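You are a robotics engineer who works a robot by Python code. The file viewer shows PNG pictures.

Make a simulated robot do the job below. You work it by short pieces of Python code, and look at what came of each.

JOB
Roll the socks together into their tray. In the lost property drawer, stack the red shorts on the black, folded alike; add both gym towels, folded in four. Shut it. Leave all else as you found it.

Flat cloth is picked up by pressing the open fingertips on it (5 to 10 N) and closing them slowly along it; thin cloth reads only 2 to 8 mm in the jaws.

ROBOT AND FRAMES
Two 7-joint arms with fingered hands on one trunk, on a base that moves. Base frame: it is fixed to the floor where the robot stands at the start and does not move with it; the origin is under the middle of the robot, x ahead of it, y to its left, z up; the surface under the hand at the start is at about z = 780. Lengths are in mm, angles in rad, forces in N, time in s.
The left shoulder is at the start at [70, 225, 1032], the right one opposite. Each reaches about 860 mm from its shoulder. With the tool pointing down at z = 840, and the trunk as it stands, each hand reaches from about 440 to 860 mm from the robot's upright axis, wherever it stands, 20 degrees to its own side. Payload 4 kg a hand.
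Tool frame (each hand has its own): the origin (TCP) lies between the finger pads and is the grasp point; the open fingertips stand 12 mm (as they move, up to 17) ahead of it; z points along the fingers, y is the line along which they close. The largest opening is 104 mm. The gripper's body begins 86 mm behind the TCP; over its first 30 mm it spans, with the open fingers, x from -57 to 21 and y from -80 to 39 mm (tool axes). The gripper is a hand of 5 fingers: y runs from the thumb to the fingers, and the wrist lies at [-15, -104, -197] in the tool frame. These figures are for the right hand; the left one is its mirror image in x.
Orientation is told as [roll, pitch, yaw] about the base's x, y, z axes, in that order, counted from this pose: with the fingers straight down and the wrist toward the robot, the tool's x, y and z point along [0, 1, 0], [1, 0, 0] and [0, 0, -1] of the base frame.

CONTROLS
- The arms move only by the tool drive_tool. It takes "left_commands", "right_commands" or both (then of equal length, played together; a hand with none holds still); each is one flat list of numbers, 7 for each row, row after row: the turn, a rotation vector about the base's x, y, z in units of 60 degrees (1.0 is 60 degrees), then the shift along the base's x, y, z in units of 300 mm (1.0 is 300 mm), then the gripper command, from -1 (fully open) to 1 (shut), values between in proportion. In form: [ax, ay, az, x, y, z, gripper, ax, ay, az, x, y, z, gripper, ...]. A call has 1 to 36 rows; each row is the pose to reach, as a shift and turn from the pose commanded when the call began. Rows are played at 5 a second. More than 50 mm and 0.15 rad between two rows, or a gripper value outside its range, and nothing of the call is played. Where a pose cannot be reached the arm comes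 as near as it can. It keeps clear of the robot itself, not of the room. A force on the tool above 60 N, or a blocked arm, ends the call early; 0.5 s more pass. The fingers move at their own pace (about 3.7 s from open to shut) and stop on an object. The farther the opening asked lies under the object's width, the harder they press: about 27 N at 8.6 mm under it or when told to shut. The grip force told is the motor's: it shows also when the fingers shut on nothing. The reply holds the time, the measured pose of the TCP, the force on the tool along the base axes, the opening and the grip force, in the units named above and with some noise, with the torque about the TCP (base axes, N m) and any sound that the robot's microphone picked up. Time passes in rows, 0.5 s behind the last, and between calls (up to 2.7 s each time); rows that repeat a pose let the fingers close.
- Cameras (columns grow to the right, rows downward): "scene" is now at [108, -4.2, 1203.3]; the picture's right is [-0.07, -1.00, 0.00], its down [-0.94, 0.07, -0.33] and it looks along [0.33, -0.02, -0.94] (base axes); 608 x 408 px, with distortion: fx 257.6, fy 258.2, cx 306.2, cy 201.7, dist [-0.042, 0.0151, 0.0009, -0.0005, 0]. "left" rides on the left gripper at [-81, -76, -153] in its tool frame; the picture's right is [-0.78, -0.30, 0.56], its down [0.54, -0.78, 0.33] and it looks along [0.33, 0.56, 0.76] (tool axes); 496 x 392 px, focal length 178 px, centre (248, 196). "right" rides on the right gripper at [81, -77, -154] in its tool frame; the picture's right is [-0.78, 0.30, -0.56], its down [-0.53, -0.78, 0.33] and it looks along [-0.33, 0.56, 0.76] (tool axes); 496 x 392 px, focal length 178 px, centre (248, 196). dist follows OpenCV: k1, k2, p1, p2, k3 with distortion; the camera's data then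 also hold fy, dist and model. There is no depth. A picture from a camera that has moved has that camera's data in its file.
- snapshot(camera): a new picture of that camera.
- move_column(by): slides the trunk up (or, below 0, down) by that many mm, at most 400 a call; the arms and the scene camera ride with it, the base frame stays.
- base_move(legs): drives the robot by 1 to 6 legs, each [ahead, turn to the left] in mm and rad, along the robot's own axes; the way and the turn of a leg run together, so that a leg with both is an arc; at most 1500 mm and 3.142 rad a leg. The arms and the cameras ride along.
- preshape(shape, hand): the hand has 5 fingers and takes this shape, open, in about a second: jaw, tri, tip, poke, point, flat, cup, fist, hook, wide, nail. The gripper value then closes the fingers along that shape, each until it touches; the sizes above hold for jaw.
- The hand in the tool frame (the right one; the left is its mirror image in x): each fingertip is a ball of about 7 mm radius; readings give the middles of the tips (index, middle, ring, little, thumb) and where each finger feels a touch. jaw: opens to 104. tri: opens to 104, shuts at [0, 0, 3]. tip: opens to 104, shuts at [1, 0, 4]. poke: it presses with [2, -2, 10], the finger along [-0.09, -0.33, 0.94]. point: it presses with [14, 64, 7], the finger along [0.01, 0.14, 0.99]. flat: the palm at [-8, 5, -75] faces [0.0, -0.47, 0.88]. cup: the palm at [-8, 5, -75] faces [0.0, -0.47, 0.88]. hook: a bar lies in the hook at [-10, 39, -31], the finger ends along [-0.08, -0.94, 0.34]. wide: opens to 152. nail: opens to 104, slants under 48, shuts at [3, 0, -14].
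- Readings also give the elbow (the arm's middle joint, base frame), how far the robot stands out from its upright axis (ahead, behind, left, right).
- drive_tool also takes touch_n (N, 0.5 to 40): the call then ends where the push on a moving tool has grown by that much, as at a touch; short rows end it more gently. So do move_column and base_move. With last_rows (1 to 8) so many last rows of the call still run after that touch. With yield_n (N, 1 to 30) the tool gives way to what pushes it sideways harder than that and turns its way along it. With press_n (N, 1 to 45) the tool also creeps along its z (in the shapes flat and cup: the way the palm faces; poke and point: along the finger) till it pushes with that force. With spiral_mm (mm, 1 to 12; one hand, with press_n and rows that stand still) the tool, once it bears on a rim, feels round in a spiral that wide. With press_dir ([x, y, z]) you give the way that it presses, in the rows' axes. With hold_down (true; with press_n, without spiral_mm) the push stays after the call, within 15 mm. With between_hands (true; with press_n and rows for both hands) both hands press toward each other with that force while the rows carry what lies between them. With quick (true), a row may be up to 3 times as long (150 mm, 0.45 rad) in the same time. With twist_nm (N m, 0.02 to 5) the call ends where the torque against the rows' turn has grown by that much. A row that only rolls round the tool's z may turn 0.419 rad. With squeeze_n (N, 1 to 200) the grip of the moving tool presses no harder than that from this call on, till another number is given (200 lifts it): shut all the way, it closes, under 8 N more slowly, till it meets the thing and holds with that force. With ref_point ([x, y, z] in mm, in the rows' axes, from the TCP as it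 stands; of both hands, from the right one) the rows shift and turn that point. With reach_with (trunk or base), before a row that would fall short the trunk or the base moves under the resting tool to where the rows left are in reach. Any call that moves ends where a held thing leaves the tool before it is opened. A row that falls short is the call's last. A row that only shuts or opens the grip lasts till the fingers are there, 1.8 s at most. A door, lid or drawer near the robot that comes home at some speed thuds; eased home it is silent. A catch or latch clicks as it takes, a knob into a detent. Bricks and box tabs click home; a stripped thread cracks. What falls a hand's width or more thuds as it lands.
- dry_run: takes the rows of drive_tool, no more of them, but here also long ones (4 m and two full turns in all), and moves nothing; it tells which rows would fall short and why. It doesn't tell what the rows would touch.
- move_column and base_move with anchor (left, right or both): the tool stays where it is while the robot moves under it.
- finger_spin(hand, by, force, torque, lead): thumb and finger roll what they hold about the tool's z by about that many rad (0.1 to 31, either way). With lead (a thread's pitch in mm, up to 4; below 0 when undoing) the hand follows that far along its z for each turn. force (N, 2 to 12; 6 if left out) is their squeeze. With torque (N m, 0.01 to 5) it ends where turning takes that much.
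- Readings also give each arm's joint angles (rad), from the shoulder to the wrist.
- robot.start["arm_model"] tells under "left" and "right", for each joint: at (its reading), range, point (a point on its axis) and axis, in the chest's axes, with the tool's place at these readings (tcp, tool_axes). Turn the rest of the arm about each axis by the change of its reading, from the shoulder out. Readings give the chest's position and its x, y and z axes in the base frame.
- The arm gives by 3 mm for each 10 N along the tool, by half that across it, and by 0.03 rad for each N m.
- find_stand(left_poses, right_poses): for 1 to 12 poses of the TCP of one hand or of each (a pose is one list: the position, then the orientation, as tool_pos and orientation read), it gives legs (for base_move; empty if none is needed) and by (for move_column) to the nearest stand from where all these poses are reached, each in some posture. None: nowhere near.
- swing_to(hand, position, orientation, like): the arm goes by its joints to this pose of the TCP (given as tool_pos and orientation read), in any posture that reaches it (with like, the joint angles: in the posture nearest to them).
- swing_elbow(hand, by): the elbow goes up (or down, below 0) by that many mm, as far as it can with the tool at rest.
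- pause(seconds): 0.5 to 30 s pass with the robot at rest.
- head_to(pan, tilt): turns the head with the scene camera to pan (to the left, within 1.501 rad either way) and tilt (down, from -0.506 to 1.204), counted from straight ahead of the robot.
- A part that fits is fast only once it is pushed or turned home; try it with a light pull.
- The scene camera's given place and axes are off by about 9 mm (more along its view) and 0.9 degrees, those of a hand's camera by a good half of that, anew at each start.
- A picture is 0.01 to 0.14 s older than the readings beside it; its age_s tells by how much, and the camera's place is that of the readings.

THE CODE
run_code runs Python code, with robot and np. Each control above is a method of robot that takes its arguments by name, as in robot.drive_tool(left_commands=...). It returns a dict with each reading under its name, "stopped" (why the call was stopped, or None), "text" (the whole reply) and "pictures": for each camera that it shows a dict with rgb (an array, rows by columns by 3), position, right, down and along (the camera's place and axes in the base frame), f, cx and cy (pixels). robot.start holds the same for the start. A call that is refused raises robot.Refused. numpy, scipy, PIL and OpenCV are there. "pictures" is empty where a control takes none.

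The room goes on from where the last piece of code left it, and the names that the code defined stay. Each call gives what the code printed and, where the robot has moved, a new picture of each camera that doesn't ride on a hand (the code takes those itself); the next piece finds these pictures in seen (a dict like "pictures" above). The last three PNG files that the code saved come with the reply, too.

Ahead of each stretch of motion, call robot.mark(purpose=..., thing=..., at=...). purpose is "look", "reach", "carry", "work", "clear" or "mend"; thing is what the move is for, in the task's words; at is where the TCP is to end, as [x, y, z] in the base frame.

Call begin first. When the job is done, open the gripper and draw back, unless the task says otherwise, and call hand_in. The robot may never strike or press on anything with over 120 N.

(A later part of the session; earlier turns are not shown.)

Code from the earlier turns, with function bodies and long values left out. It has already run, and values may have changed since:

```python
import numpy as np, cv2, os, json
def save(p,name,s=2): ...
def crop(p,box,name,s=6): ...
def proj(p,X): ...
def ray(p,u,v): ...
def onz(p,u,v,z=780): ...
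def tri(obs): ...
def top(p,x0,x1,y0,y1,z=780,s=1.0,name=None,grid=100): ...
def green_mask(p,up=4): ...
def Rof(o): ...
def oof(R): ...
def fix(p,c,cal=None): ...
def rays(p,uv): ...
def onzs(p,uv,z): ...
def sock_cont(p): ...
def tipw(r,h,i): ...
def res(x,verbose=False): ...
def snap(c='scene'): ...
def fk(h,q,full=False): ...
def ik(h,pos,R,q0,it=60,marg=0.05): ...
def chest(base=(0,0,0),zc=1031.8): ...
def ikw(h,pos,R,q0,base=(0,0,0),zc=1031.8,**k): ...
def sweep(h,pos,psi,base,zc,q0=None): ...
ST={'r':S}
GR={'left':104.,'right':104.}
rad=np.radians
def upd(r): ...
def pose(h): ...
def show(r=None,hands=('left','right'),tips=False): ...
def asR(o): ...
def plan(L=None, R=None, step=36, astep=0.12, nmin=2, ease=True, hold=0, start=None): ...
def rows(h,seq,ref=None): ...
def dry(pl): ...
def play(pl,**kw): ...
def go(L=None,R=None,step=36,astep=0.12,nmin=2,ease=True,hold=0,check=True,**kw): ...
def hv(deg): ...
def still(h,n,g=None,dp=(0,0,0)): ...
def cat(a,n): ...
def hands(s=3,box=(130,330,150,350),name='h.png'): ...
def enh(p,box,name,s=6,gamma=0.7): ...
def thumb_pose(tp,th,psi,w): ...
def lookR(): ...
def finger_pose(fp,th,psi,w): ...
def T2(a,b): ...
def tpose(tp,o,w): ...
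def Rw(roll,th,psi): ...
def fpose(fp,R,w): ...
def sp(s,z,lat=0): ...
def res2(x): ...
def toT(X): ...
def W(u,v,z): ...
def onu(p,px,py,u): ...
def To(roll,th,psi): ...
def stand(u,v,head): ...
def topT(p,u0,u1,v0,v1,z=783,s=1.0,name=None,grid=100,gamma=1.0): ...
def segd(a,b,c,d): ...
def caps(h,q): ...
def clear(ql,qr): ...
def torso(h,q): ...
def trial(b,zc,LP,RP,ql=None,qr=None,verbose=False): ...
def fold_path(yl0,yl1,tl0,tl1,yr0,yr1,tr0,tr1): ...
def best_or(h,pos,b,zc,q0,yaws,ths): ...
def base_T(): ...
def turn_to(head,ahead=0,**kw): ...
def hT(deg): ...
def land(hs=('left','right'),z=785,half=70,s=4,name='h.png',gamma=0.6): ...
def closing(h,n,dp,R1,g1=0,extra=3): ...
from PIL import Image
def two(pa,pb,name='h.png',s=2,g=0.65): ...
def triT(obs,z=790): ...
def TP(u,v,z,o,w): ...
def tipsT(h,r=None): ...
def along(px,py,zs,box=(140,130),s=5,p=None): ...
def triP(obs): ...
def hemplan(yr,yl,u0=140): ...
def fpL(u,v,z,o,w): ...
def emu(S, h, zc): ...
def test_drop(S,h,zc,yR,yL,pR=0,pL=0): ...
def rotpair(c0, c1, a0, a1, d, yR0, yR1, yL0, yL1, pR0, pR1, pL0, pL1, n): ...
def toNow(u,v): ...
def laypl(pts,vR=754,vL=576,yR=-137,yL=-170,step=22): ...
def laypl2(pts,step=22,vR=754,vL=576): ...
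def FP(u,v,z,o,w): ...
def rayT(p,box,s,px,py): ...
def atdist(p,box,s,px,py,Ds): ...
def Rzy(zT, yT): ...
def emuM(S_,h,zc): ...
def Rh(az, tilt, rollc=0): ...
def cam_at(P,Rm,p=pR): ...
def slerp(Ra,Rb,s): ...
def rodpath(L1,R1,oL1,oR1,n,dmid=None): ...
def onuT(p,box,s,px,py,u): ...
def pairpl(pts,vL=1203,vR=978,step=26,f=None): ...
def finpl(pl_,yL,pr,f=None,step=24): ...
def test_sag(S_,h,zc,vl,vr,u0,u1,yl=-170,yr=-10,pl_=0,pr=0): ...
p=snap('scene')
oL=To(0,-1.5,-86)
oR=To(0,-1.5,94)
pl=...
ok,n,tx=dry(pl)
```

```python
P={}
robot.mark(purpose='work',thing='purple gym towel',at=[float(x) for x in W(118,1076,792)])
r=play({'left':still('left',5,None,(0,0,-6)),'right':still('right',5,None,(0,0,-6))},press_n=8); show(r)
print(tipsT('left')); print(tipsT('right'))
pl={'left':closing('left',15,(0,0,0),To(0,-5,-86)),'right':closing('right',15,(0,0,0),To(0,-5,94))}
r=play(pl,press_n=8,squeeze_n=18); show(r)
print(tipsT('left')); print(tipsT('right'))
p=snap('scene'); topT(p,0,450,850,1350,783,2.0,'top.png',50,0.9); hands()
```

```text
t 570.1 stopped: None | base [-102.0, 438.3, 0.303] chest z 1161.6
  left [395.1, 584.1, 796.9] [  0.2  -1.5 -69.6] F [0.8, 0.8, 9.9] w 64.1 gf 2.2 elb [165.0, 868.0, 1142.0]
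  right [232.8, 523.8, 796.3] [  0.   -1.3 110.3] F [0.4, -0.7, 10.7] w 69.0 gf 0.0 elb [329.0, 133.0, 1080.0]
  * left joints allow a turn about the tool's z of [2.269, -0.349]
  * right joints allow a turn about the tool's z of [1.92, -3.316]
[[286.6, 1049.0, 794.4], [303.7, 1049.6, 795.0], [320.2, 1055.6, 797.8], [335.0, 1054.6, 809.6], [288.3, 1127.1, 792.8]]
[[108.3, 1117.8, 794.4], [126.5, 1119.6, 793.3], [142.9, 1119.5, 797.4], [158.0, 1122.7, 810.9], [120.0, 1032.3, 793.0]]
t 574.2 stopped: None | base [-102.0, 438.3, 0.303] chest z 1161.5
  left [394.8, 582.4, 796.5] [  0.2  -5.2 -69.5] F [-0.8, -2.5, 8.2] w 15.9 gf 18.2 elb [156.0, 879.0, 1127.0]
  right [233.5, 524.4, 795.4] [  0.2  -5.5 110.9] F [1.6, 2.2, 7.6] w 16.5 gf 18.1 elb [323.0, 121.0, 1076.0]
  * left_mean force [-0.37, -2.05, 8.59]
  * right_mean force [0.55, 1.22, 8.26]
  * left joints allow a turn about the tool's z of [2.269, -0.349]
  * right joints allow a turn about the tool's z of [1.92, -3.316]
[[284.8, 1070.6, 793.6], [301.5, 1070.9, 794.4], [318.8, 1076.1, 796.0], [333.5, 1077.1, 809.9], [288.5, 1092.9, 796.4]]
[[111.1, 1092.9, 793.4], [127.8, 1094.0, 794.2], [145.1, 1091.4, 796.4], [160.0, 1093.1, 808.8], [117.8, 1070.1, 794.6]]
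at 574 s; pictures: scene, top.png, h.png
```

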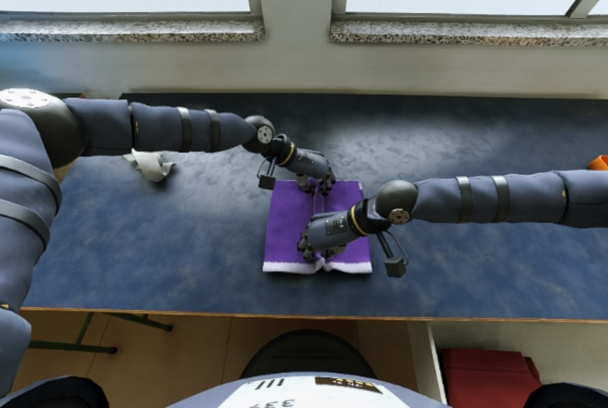

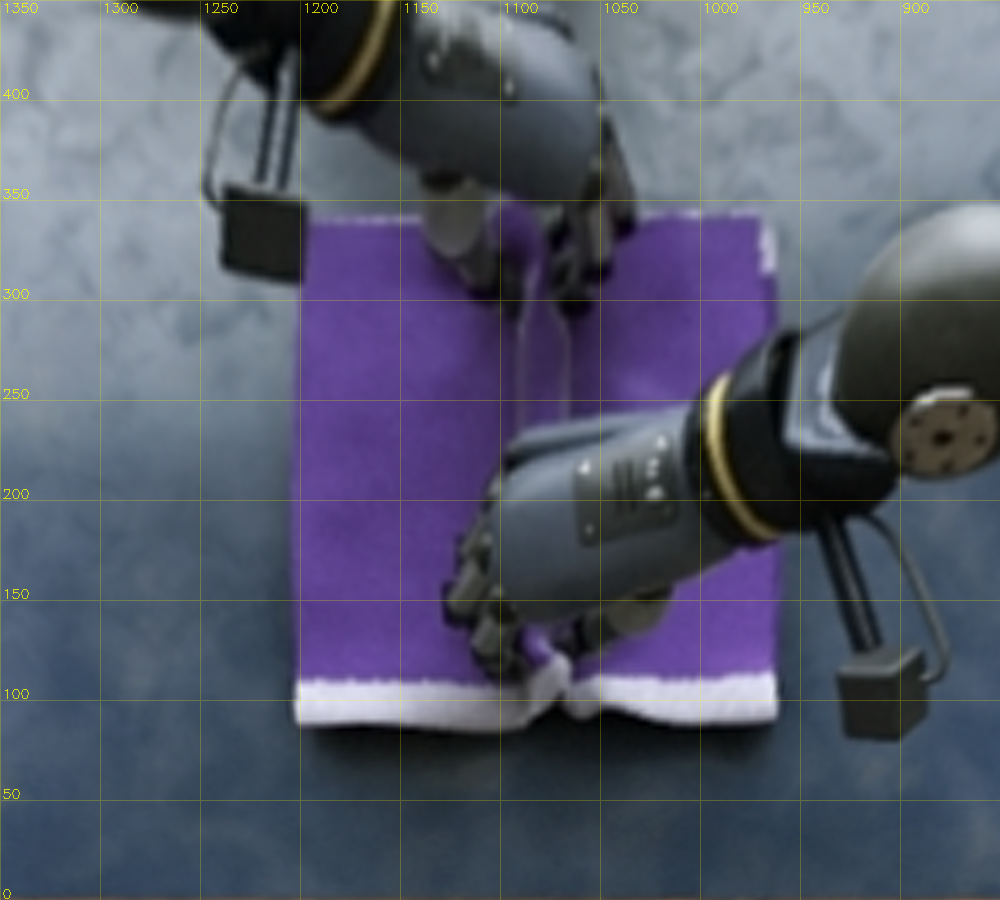

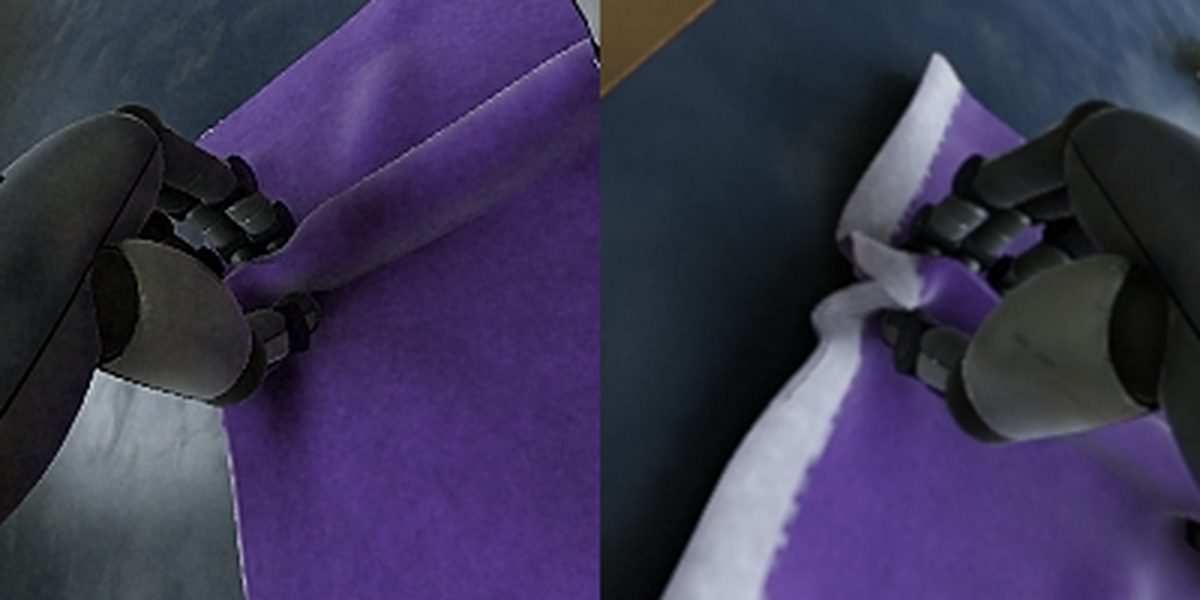

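```python
robot.mark(purpose='carry',thing='purple gym towel',at=[float(x) for x in W(-140,440,660)])
pl=plan(L=[(W(289,1086,850),None,None),(W(288,1084,950),To(0,-5,-88),None)],
        R=[(W(119,1077,850),None,None),(W(120,1080,950),To(0,-5,90),None)],step=20)
ok,n,tx=dry(pl); print(ok,n,tx if not ok else '')
if ok:
    r=play(pl); show(r); print(r['stands out'])
    p=snap('scene'); save(p['rgb'][100:330,180:440],'s.png',4)
    P['l']=snap('left');P['r']=snap('right'); save(np.hstack([P['l']['rgb'],P['r']['rgb']]),'h.png',1.5)
```

```text
True 10 
t 576.7 stopped: None | base [-102.0, 438.3, 0.303] chest z 1161.0
  left [394.2, 582.2, 945.5] [ -0.2  -5.1 -71.3] F [0.6, 0.3, -0.6] w 12.5 gf 17.9 elb [140.0, 895.0, 1213.0]
  right [233.3, 526.9, 946.9] [  0.3  -4.7 106.5] F [-1.9, -0.5, 0.8] w 13.6 gf 18.1 elb [330.0, 110.0, 1153.0]
  * left joints allow a turn about the tool's z of [2.443, -0.524]
  * right joints allow a turn about the tool's z of [0.873, -3.316]
[590.0, 270.0, 440.0, 510.0]
at 578 s; pictures: scene, s.png, h.png
```

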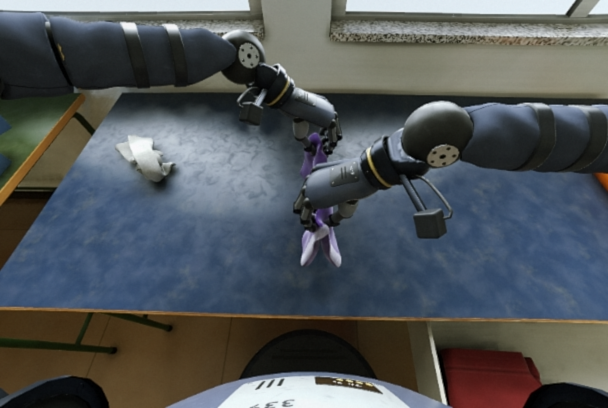

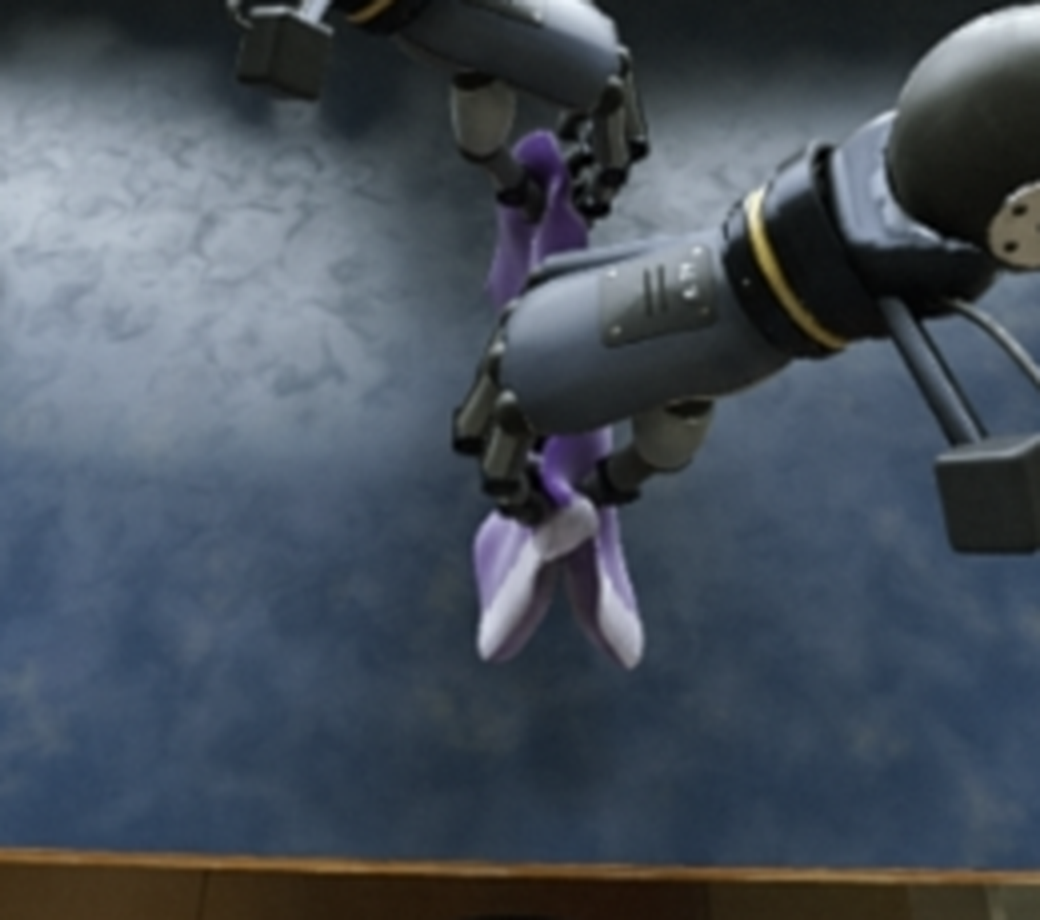

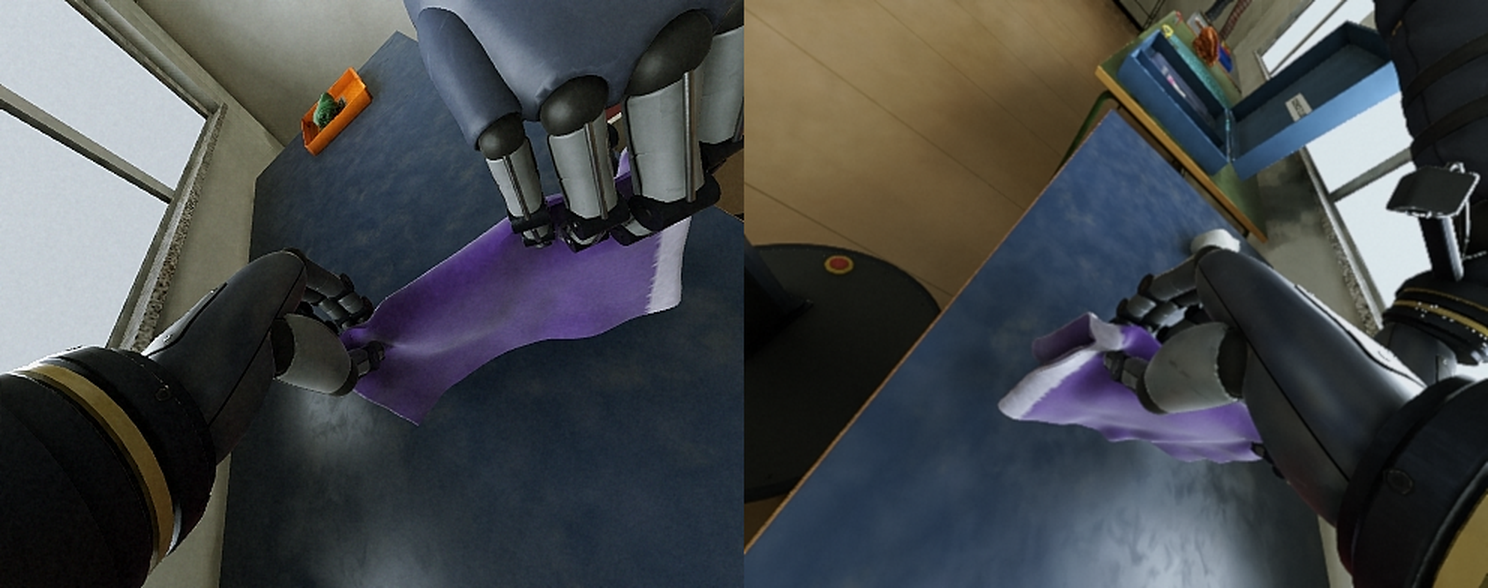

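```python
def tst(S_,h,zc,vL,u0,u1,yL,pL,yR,pR):
    f=emuM(S_,h,zc)
    Lw=[f(u0,vL,800,To(0,pL,yL),0),f(u0+45,vL,745,To(0,pL,yL),0),f(u1,vL,655,To(0,pL,yL),0)]
    Rw_=[f(u0,vL+167,800,To(0,pR,yR),0),f(u0+45,vL+167,745,To(0,pR,yR),0),f(u1,vL+167,655,To(0,pR,yR),0)]
    res=[]
    for kw in (dict(L=Lw),dict(R=Rw_)):
        try:
            ok,n,tx=dry(plan(**kw,step=45,astep=0.14))
        except Exception as e: ok=None; tx=[str(e)]
        res.append(ok)
    return res
for h in (-90,-100,-110,-120):
  for su in (-240,-300):
    for zc in (1020,):
        print(h,su,zc,[ (yL,tst((su,1020),h,zc,275,-250,-110,yL,-10,yR,-3)) for yL,yR in ((-178,0),(-165,-8),(-150,-15))])
```

```text
-90 -240 1020 [(-178, [False, False]), (-165, [False, False]), (-150, [False, False])]
-90 -300 1020 [(-178, [False, False]), (-165, [False, False]), (-150, [False, False])]
-100 -240 1020 [(-178, [False, False]), (-165, [False, False]), (-150, [True, False])]
-100 -300 1020 [(-178, [False, False]), (-165, [False, False]), (-150, [True, False])]
-110 -240 1020 [(-178, [False, False]), (-165, [True, False]), (-150, [True, False])]
-110 -300 1020 [(-178, [False, False]), (-165, [True, False]), (-150, [True, False])]
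-120 -240 1020 [(-178, [True, False]), (-165, [True, False]), (-150, [True, False])]
-120 -300 1020 [(-178, [True, False]), (-165, [True, False]), (-150, [True, False])]
at 580 s; pictures: scene
```

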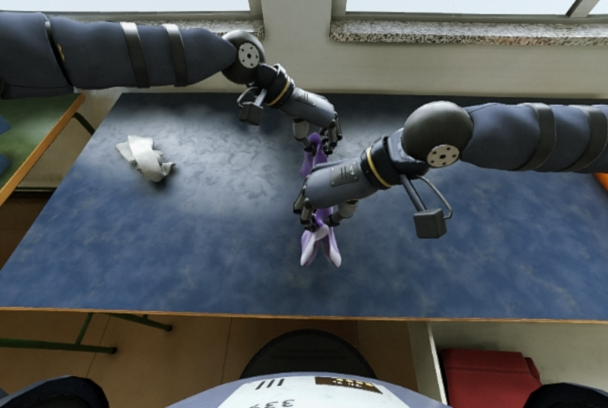

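```python
def tst(S_,h,zc,vL,u0,u1,yL,pL,yR,pR,vb=False):
    f=emuM(S_,h,zc)
    Lw=[f(u0,vL,800,To(0,pL,yL),0),f(u0+45,vL,745,To(0,pL,yL),0),f(u1,vL,655,To(0,pL,yL),0)]
    Rw_=[f(u0,vL+167,800,To(0,pR,yR),0),f(u0+45,vL+167,745,To(0,pR,yR),0),f(u1,vL+167,655,To(0,pR,yR),0)]
    ok,n,tx=dry(plan(L=Lw,R=Rw_,step=45,astep=0.14))
    if vb: print(tx)
    return ok
print(tst((-240,1020),-120,1020,275,-250,-110,-178,-10,0,-3,True))
print(tst((-240,1020),-100,1020,275,-250,-110,-150,-10,-15,-3,True))
```

```text
["right hand would fall short: row 11, 12, 13, 14, 15, 16, 17, 18 (row 11: the arm would meet the robot's body; short by 13.0 mm and 0.035 rad; no clear posture reaches the last pose from here; with reach_with the robot looks for a place from which the rows are in reach)"]
False
['every row is in reach']
True
at 580 s; pictures: scene
```

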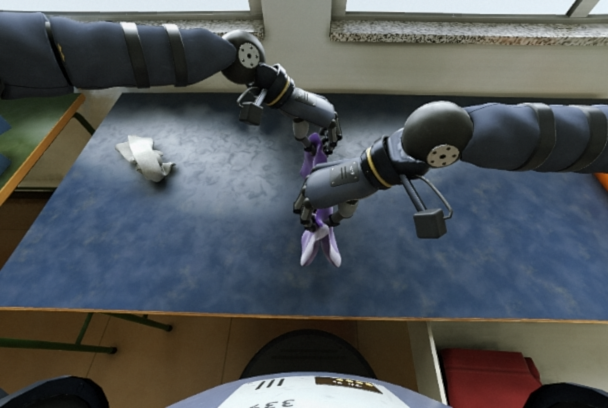

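```python
for h in (-100,-106,-112):
  for su in (-230,-280):
    print(h,su,[ ((yL,yR),tst((su,1020),h,1020,275,-260,-110,yL,-10,yR,-3)) for yL,yR in ((-178,0),(-170,-8),(-163,-8),(-163,-15),(-156,-8),(-156,-15))])
```

```text
-100 -230 [((-178, 0), False), ((-170, -8), False), ((-163, -8), True), ((-163, -15), True), ((-156, -8), True), ((-156, -15), True)]
-100 -280 [((-178, 0), False), ((-170, -8), False), ((-163, -8), False), ((-163, -15), False), ((-156, -8), False), ((-156, -15), False)]
-106 -230 [((-178, 0), False), ((-170, -8), False), ((-163, -8), False), ((-163, -15), False), ((-156, -8), False), ((-156, -15), False)]
-106 -280 [((-178, 0), False), ((-170, -8), False), ((-163, -8), False), ((-163, -15), False), ((-156, -8), False), ((-156, -15), False)]
-112 -230 [((-178, 0), False), ((-170, -8), False), ((-163, -8), False), ((-163, -15), False), ((-156, -8), False), ((-156, -15), False)]
-112 -280 [((-178, 0), False), ((-170, -8), False), ((-163, -8), False), ((-163, -15), False), ((-156, -8), False), ((-156, -15), False)]
at 580 s; pictures: scene
```

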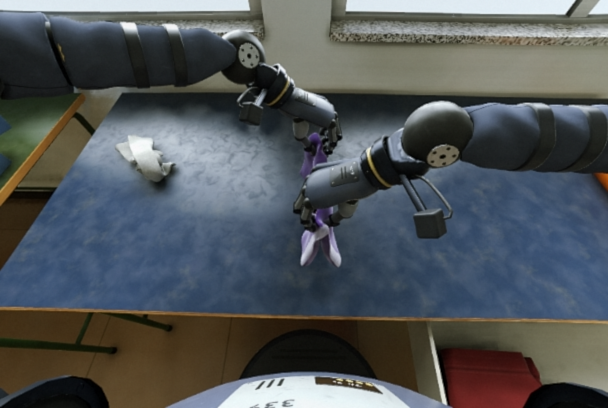

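```python
def tst2(S_,h,zc,vL,u0,u1,yL,pL,yR,pR,vb=False):
    f=emuM(S_,h,zc); sg=np.sign(u1-u0)
    Lw=[f(u0,vL,790,To(0,pL,yL),0),f(u0+45*sg,vL,745,To(0,pL,yL),0),f(u1,vL,655,To(0,pL,yL),0)]
    Rw_=[f(u0,vL+167,790,To(0,pR,yR),0),f(u0+45*sg,vL+167,745,To(0,pR,yR),0),f(u1,vL+167,655,To(0,pR,yR),0)]
    ok,n,tx=dry(plan(L=Lw,R=Rw_,step=45,astep=0.14))
    if vb: print(tx)
    return 'ok' if ok else '/'.join(t[:5]+t[t.find('(row'):t.find('(row')+32] for t in tx)
for h in (-100,-106,-112):
  for su in (-200,-240):
    print(h,su)
    for yL,yR in ((-178,0),(-170,-8),(-163,-8)): print('   ',(yL,yR),tst2((su,1020),h,1020,275,-170,-330,yL,-5,yR,-8))
```

```text
-100 -200
    (-178, 0) left (row 10: joint 4 at its end (1 i
    (-170, -8) left (row 12: the arm is stretched; s
    (-163, -8) left (row 14: the arm is stretched; s
-100 -240
    (-178, 0) left (row 11: the arm is stretched; s
    (-170, -8) left (row 15: the arm is stretched; s
    (-163, -8) left (row 17: joint 4 at its end (1 i
-106 -200
    (-178, 0) left (row 16: joint 4 at its end (1 i
    (-170, -8) left (row 18: joint 4 at its end (1 i
    (-163, -8) left (row 20: the arm is stretched; s
-106 -240
    (-178, 0) left (row 19: the arm is stretched; s
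    (-170, -8) left (row 21: the arm is stretched; s
    (-163, -8) left (row 23: the arm is stretched; s
-112 -200
    (-178, 0) left (row 22: joint 4 at its end (1 i
    (-170, -8) left (row 24: the arm is stretched; s
    (-163, -8) ok
-112 -240
    (-178, 0) left (row 25: joint 4 at its end (1 i/right(row 15: the arm would meet the 
    (-170, -8) ok
    (-163, -8) ok
at 580 s; pictures: scene
```

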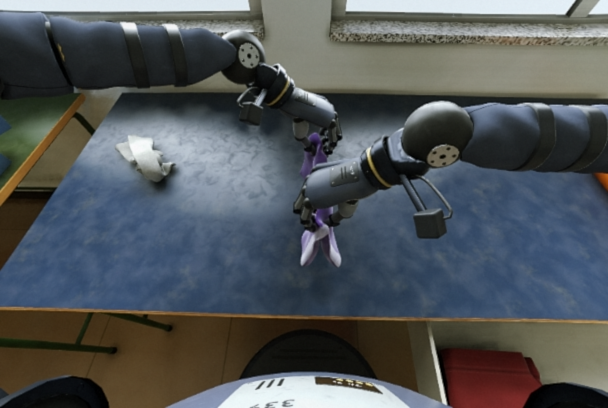

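```python
robot.mark(purpose='carry',thing='purple gym towel',at=[float(x) for x in W(-110,442,655)])
h0=base_T()[2]
r=upd(robot.base_move(legs=[[0,float(rad(-84-h0))],[70,float(rad(-16))]])); print(base_T(),r['stopped']); show(r)
print(toT(pose('left')[0]),toT(pose('right')[0]))
if not r['stopped']:
    pl=plan(L=[(W(-275,275,945),To(0,-10,-163),None)],R=[(W(-275,441,945),To(0,-3,-8),None)],step=30)
    ok,n,tx=dry(pl); print(ok,n,tx if not ok else '')
    if ok: r=play(pl); show(r)
p=snap('scene'); save(p['rgb'],'raw.png',2)
```

```text
(np.float64(-232.6), np.float64(1023.1), np.float64(-100.9)) None
t 585.7 stopped: None | base [-87.6, 372.9, -1.471] chest z 1161.0
  left [-51.7, -142.9, 944.7] [  -0.3   -5.  -173.3] F [-0.1, -0.4, 0.2] w 11.9 gf 17.4 elb [307.0, 43.0, 1211.0]
  right [-72.3, 25.3, 946.1] [ 0.4 -4.7  4.8] F [1.0, 2.3, 0.6] w 6.1 gf 17.9 elb [-500.0, 16.0, 1152.0]
[-345.70452973  518.62185169  944.7       ] [-317.34327592  685.6884231   946.1       ]
True 10 
t 588.6 stopped: None | base [-87.6, 373.0, -1.471] chest z 1160.4
  left [85.6, -355.1, 944.8] [ 1.000e-01 -9.800e+00 -1.465e+02] F [-1.0, -0.6, 0.0] w 11.9 gf 17.9 elb [253.0, 14.0, 1153.0]
  right [38.7, -196.5, 945.0] [-0.2 -2.9  8.4] F [0.9, 1.6, -0.1] w 6.1 gf 17.7 elb [-325.0, -46.0, 1132.0]
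  * left joints allow a turn about the tool's z of [0.175, -0.873]
  * right joints allow a turn about the tool's z of [2.967, -0.698]
at 589 s; pictures: scene, raw.png
```

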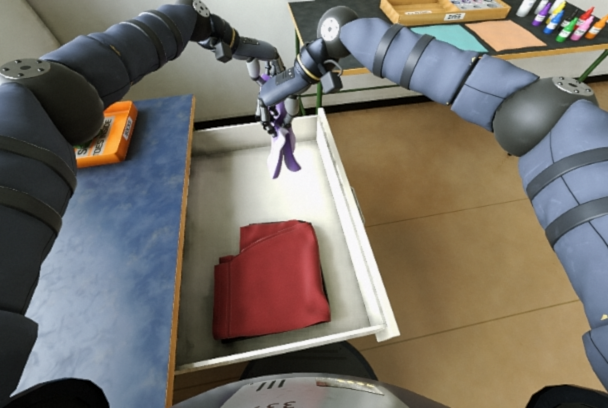

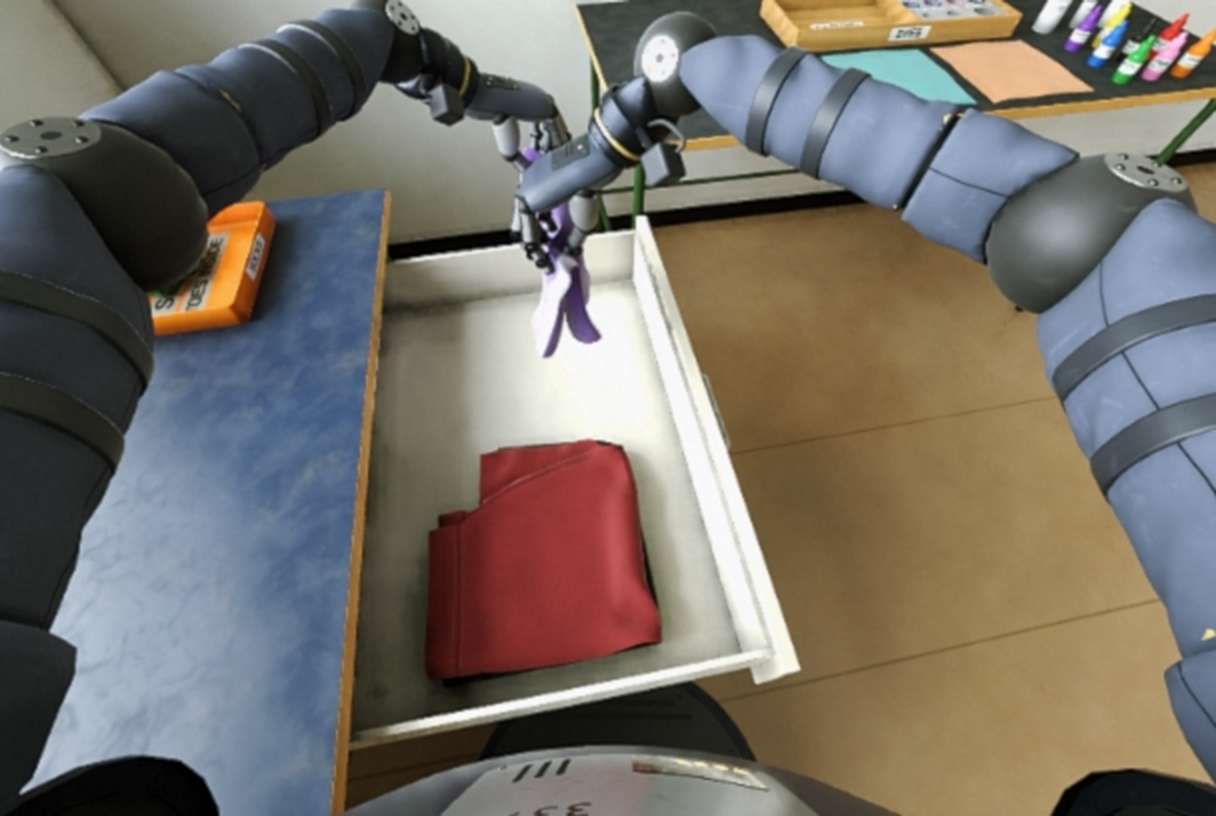

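```python
save(p['rgb'][50:200,220:350],'s.png',6)
P['l']=snap('left');P['r']=snap('right'); save(np.hstack([P['l']['rgb'][100:392,100:420],P['r']['rgb'][100:392,76:396]]),'h.png',2.4)
print(tipsT('right'))
```

```text
[[-264.3, 445.8, 941.6], [-260.4, 428.8, 941.0], [-270.5, 412.0, 944.3], [-273.8, 397.5, 957.2], [-283.4, 435.1, 941.8]]
at 590 s; pictures: s.png, h.png
```

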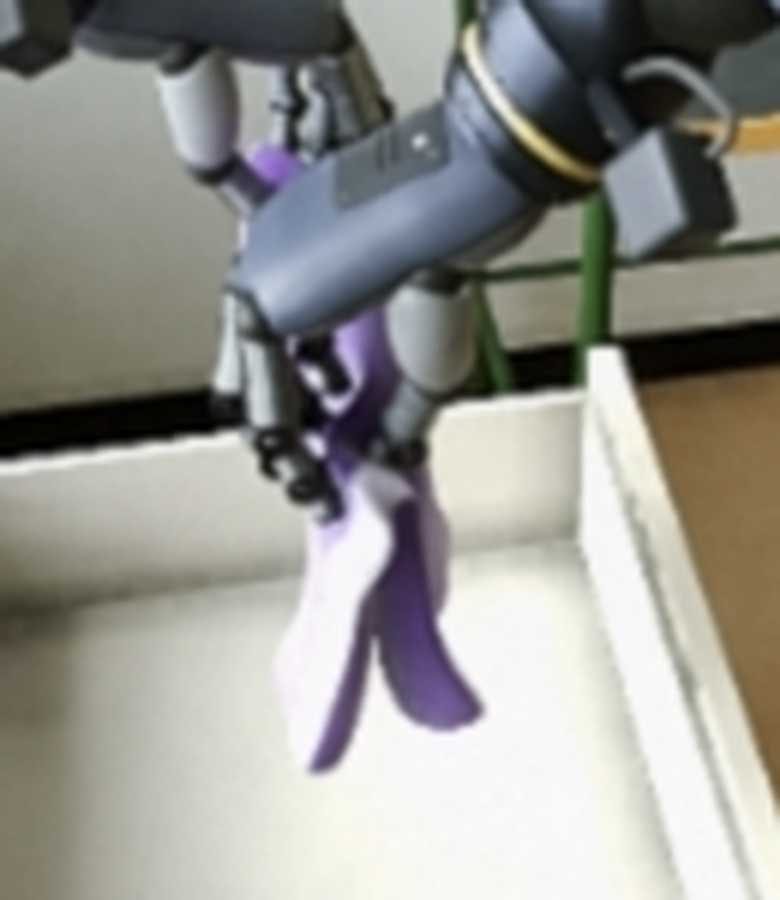

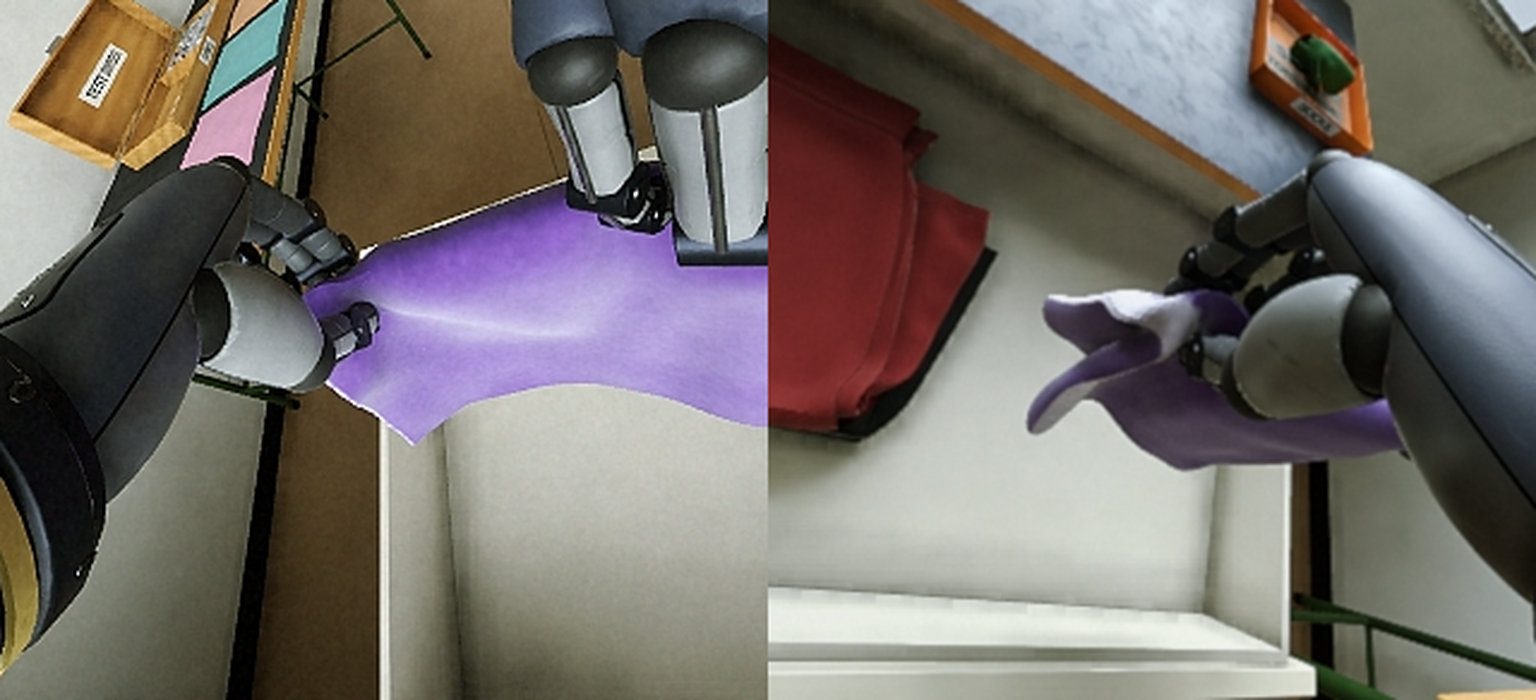

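```python
r=upd(robot.move_column(by=-141)); show(r)
oL=To(0,-10,-163); oR=To(0,-3,-8)
path=[(-264,770),(-215,742),(-168,700),(-128,665),(-110,657)]
pl=plan(L=[(W(u,275,z),oL,None) for u,z in path],R=[(W(u,441,z),oR,None) for u,z in path],step=14)
ok,n,tx=dry(pl); print(ok,n,tx if not ok else '')
if ok and not r['stopped']:
    r=play(pl); show(r); print(toT(pose('left')[0]),toT(pose('right')[0]))
p=snap('scene'); save(p['rgb'][40:300,130:400],'s.png',4)
P['l']=snap('left');P['r']=snap('right'); save(np.hstack([P['l']['rgb'][100:392,100:420],P['r']['rgb'][100:392,76:396]]),'h.png',2.4)
```

```text
t 592.1 stopped: None | base [-87.6, 373.0, -1.471] chest z 1020.5
  left [86.3, -355.4, 804.6] [   0.2   -9.8 -146.5] F [0.4, -0.2, 2.5] w 11.9 gf 17.6 elb [252.0, 14.0, 1015.0]
  right [38.4, -196.0, 804.7] [-0.1 -2.9  8.5] F [-0.6, 0.3, -0.4] w 6.1 gf 18.0 elb [-325.0, -46.0, 994.0]
True 18 
t 596.5 stopped: None | base [-87.6, 373.0, -1.473] chest z 1020.0
  left [240.0, -314.2, 658.1] [   1.3   -8.  -145.9] F [-15.0, 2.5, 7.5] w 11.6 gf 18.5 elb [268.0, 34.0, 927.0]
  right [195.0, -149.5, 658.1] [-0.3 -2.9  8.4] F [-2.4, -1.5, 3.5] w 5.8 gf 18.5 elb [-150.0, 9.0, 918.0]
  * left joints allow a turn about the tool's z of [0.0, -0.698]
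  * right joints allow a turn about the tool's z of [0.349, 0.0]
[-115.17420631  271.05701173  658.1       ] [-111.19485097  441.74753499  658.1       ]
at 597 s; pictures: scene, s.png, h.png
```

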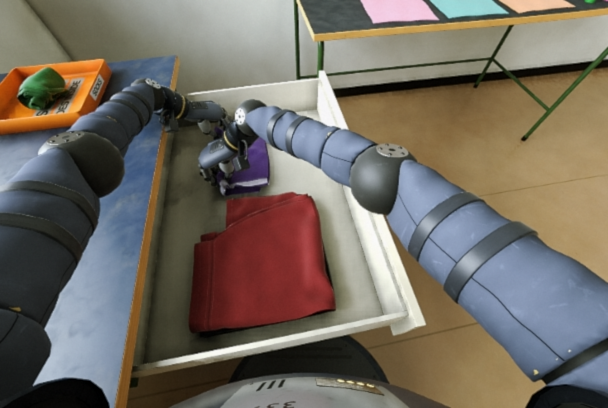

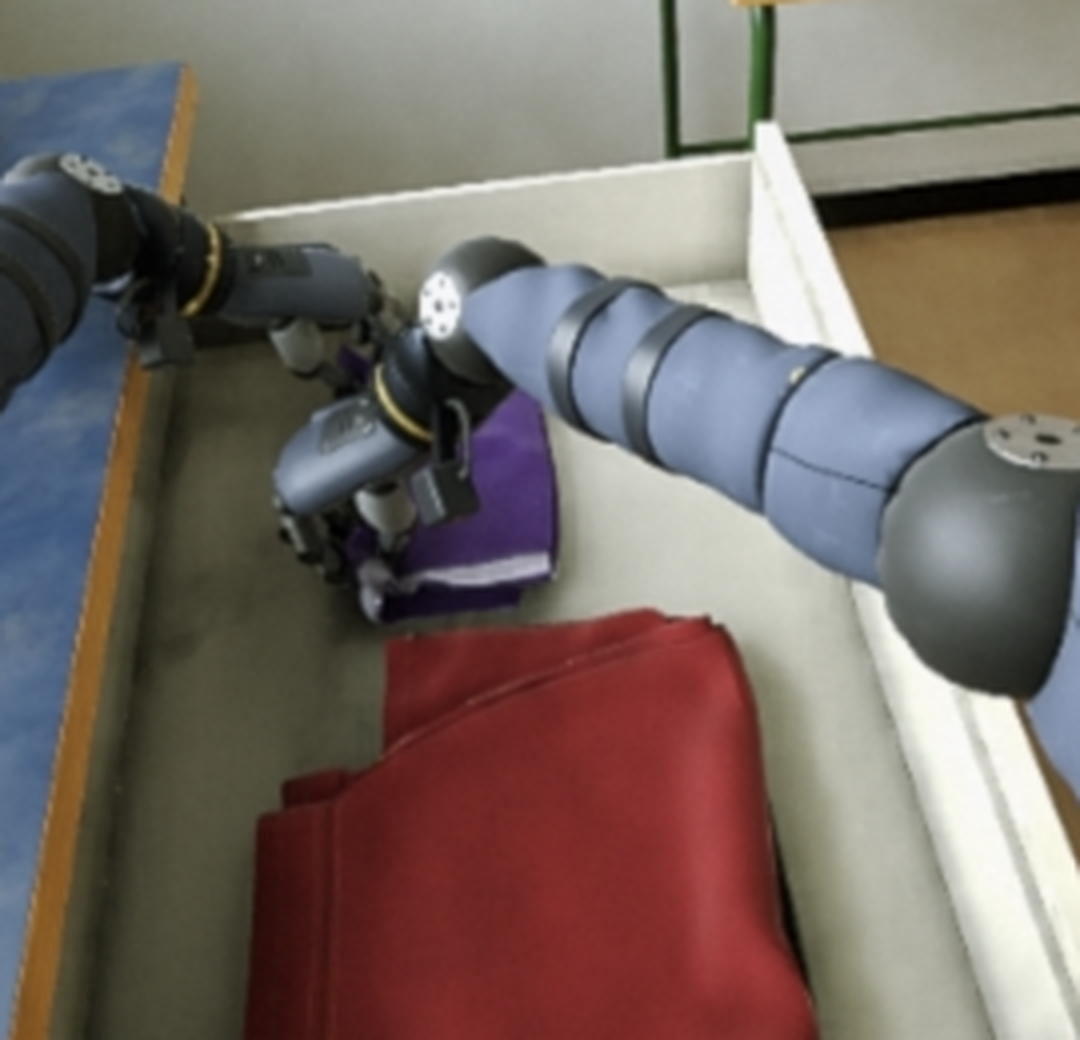

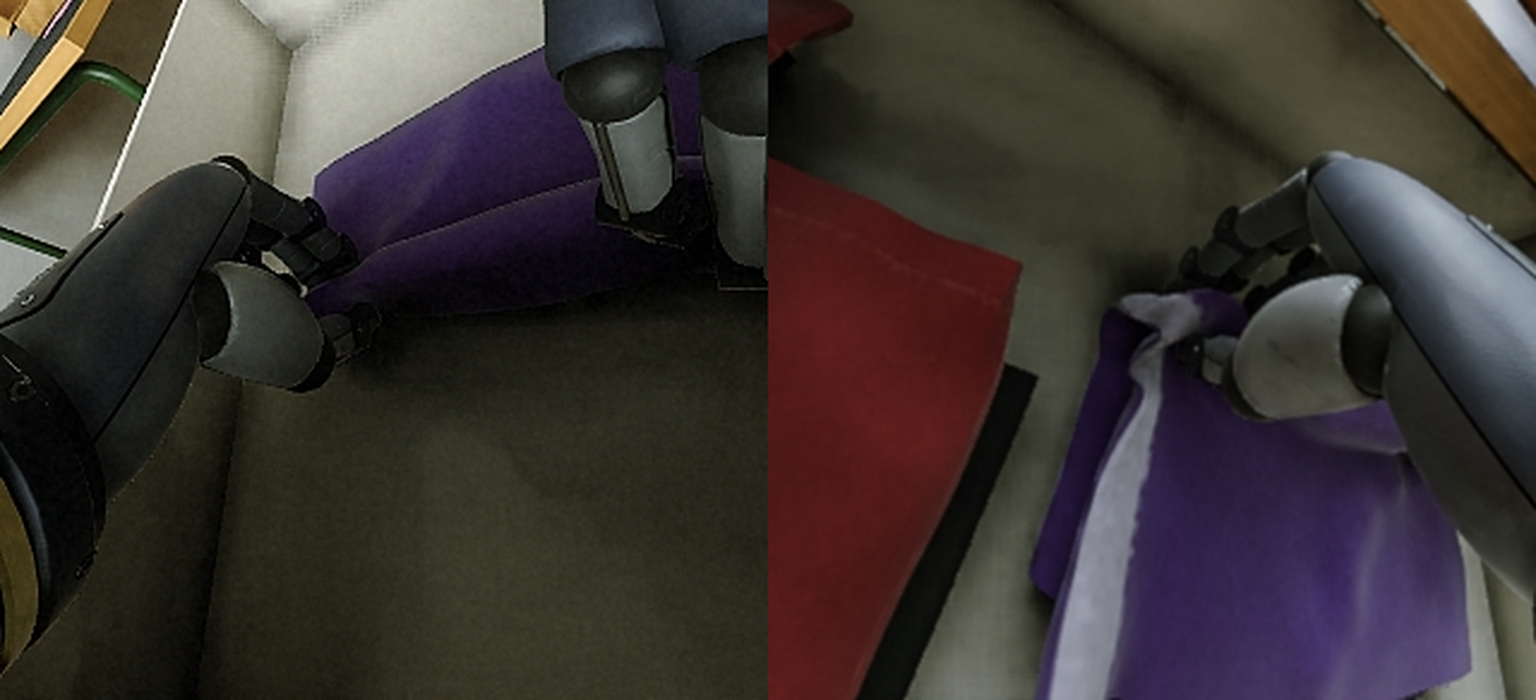

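```python
robot.mark(purpose='clear',thing='purple gym towel',at=[float(x) for x in W(-125,441,790)])
pl=plan(L=[(W(-119,273,664),oL,14),(W(-120,273,668),oL,40),(W(-120,273,715),oL,48),(W(-135,285,800),To(0,-10,-155),50)],
        R=[(W(-111,441,661),oR,12),(W(-110,441,666),oR,40),(W(-110,441,715),oR,48),(W(-170,470,800),To(0,-3,-20),50)],step=22)
ok,n,tx=dry(pl); print(ok,n,tx if not ok else '')
if ok:
    # slow the opening part
    pl1=plan(L=[(W(-119,273,664),oL,14),(W(-120,273,668),oL,42)],R=[(W(-111,441,661),oR,12),(W(-110,441,666),oR,42)],nmin=8)
    st={h:pl1[h][-1] for h in pl1}
    pl2=plan(L=[(W(-120,273,715),oL,48),(W(-135,285,800),To(0,-10,-155),50)],R=[(W(-112,441,715),oR,48),(W(-170,470,800),To(0,-3,-20),50)],step=22,start=st)
    r=play({h:pl1[h]+pl2[h] for h in pl1}); show(r)
p=snap('scene'); save(p['rgb'][40:300,130:400],'s.png',4)
P['l']=snap('left');P['r']=snap('right'); save(np.hstack([P['l']['rgb'],P['r']['rgb']]),'h.png',1.6)
```

```text
True 14 
t 601.2 stopped: None | base [-87.6, 373.0, -1.471] chest z 1020.3
  left [220.9, -300.6, 798.4] [  -1.6  -12.1 -138.6] F [-0.4, -1.3, 0.9] w 49.0 gf 0.1 elb [371.0, 87.0, 1001.0]
  right [132.1, -139.1, 798.2] [ 0.3 -3.4 -2.8] F [0.7, 0.2, 0.5] w 49.6 gf 0.0 elb [-277.0, -46.0, 998.0]
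  * left joints allow a turn about the tool's z of [0.524, -0.524]
  * right joints allow a turn about the tool's z of [2.094, -0.873]
at 601 s; pictures: scene, s.png, h.png
```

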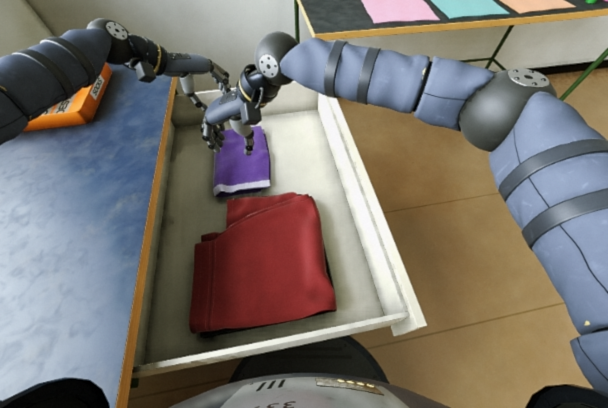

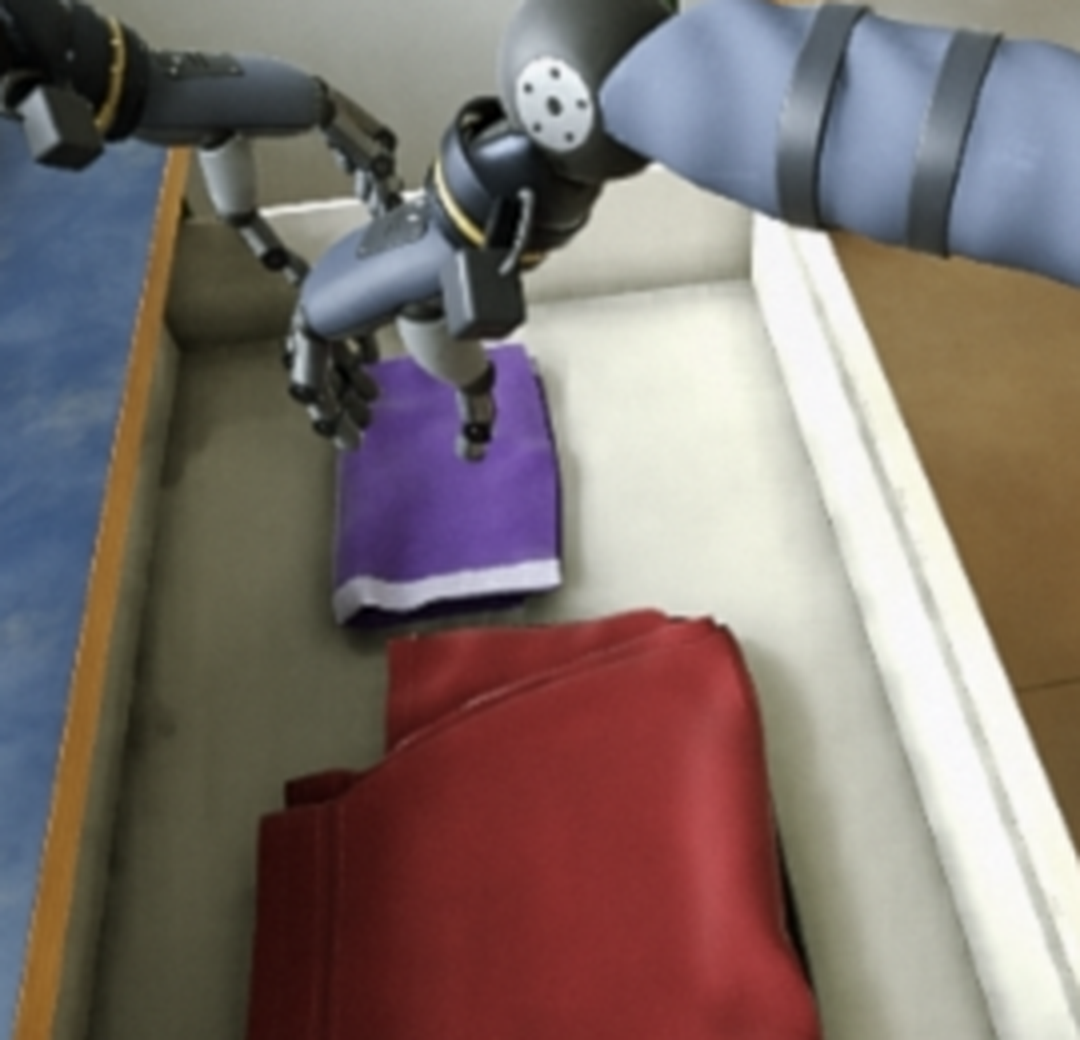

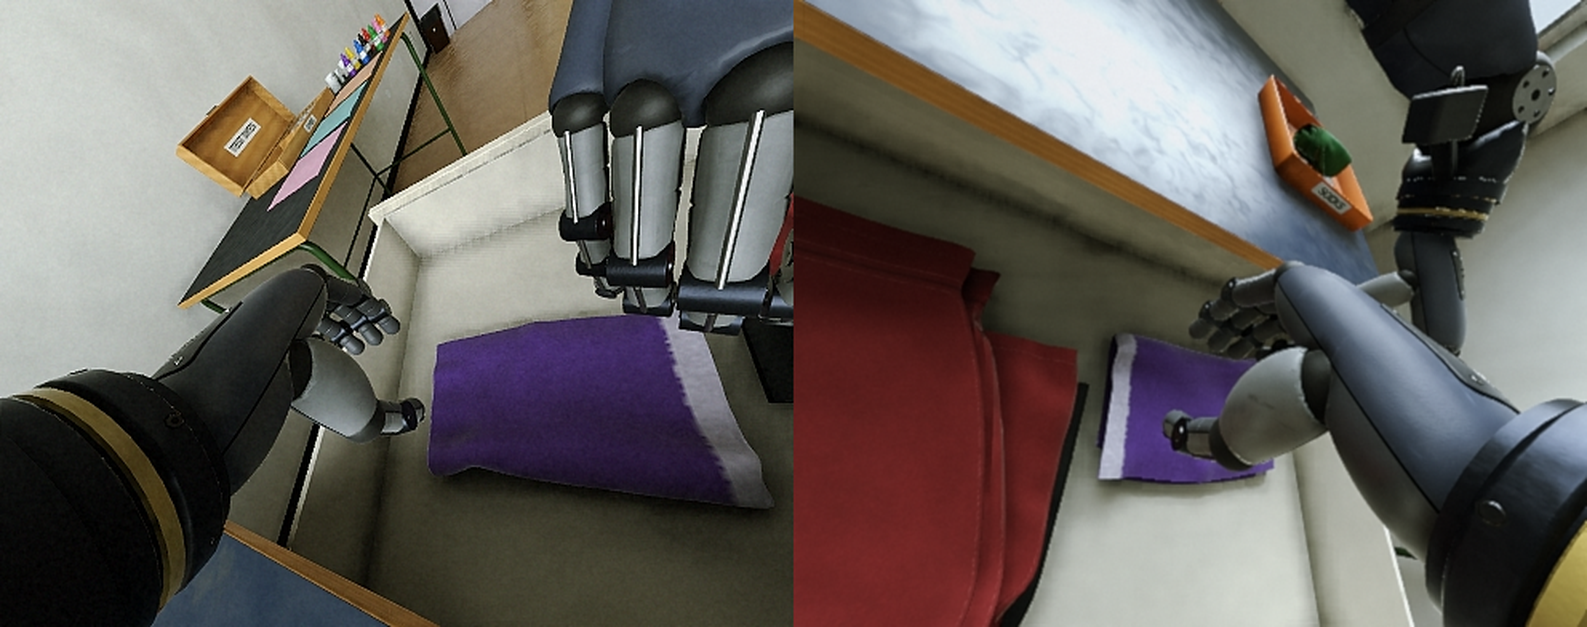

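```python
a=[topT(q,-450,30,150,560,648,1.3,None,50,0.75) for q in (p,P['l'],P['r'])]
Image.fromarray(np.hstack(a)).save('top.png')
```

```text
at 601 s; pictures: top.png
```

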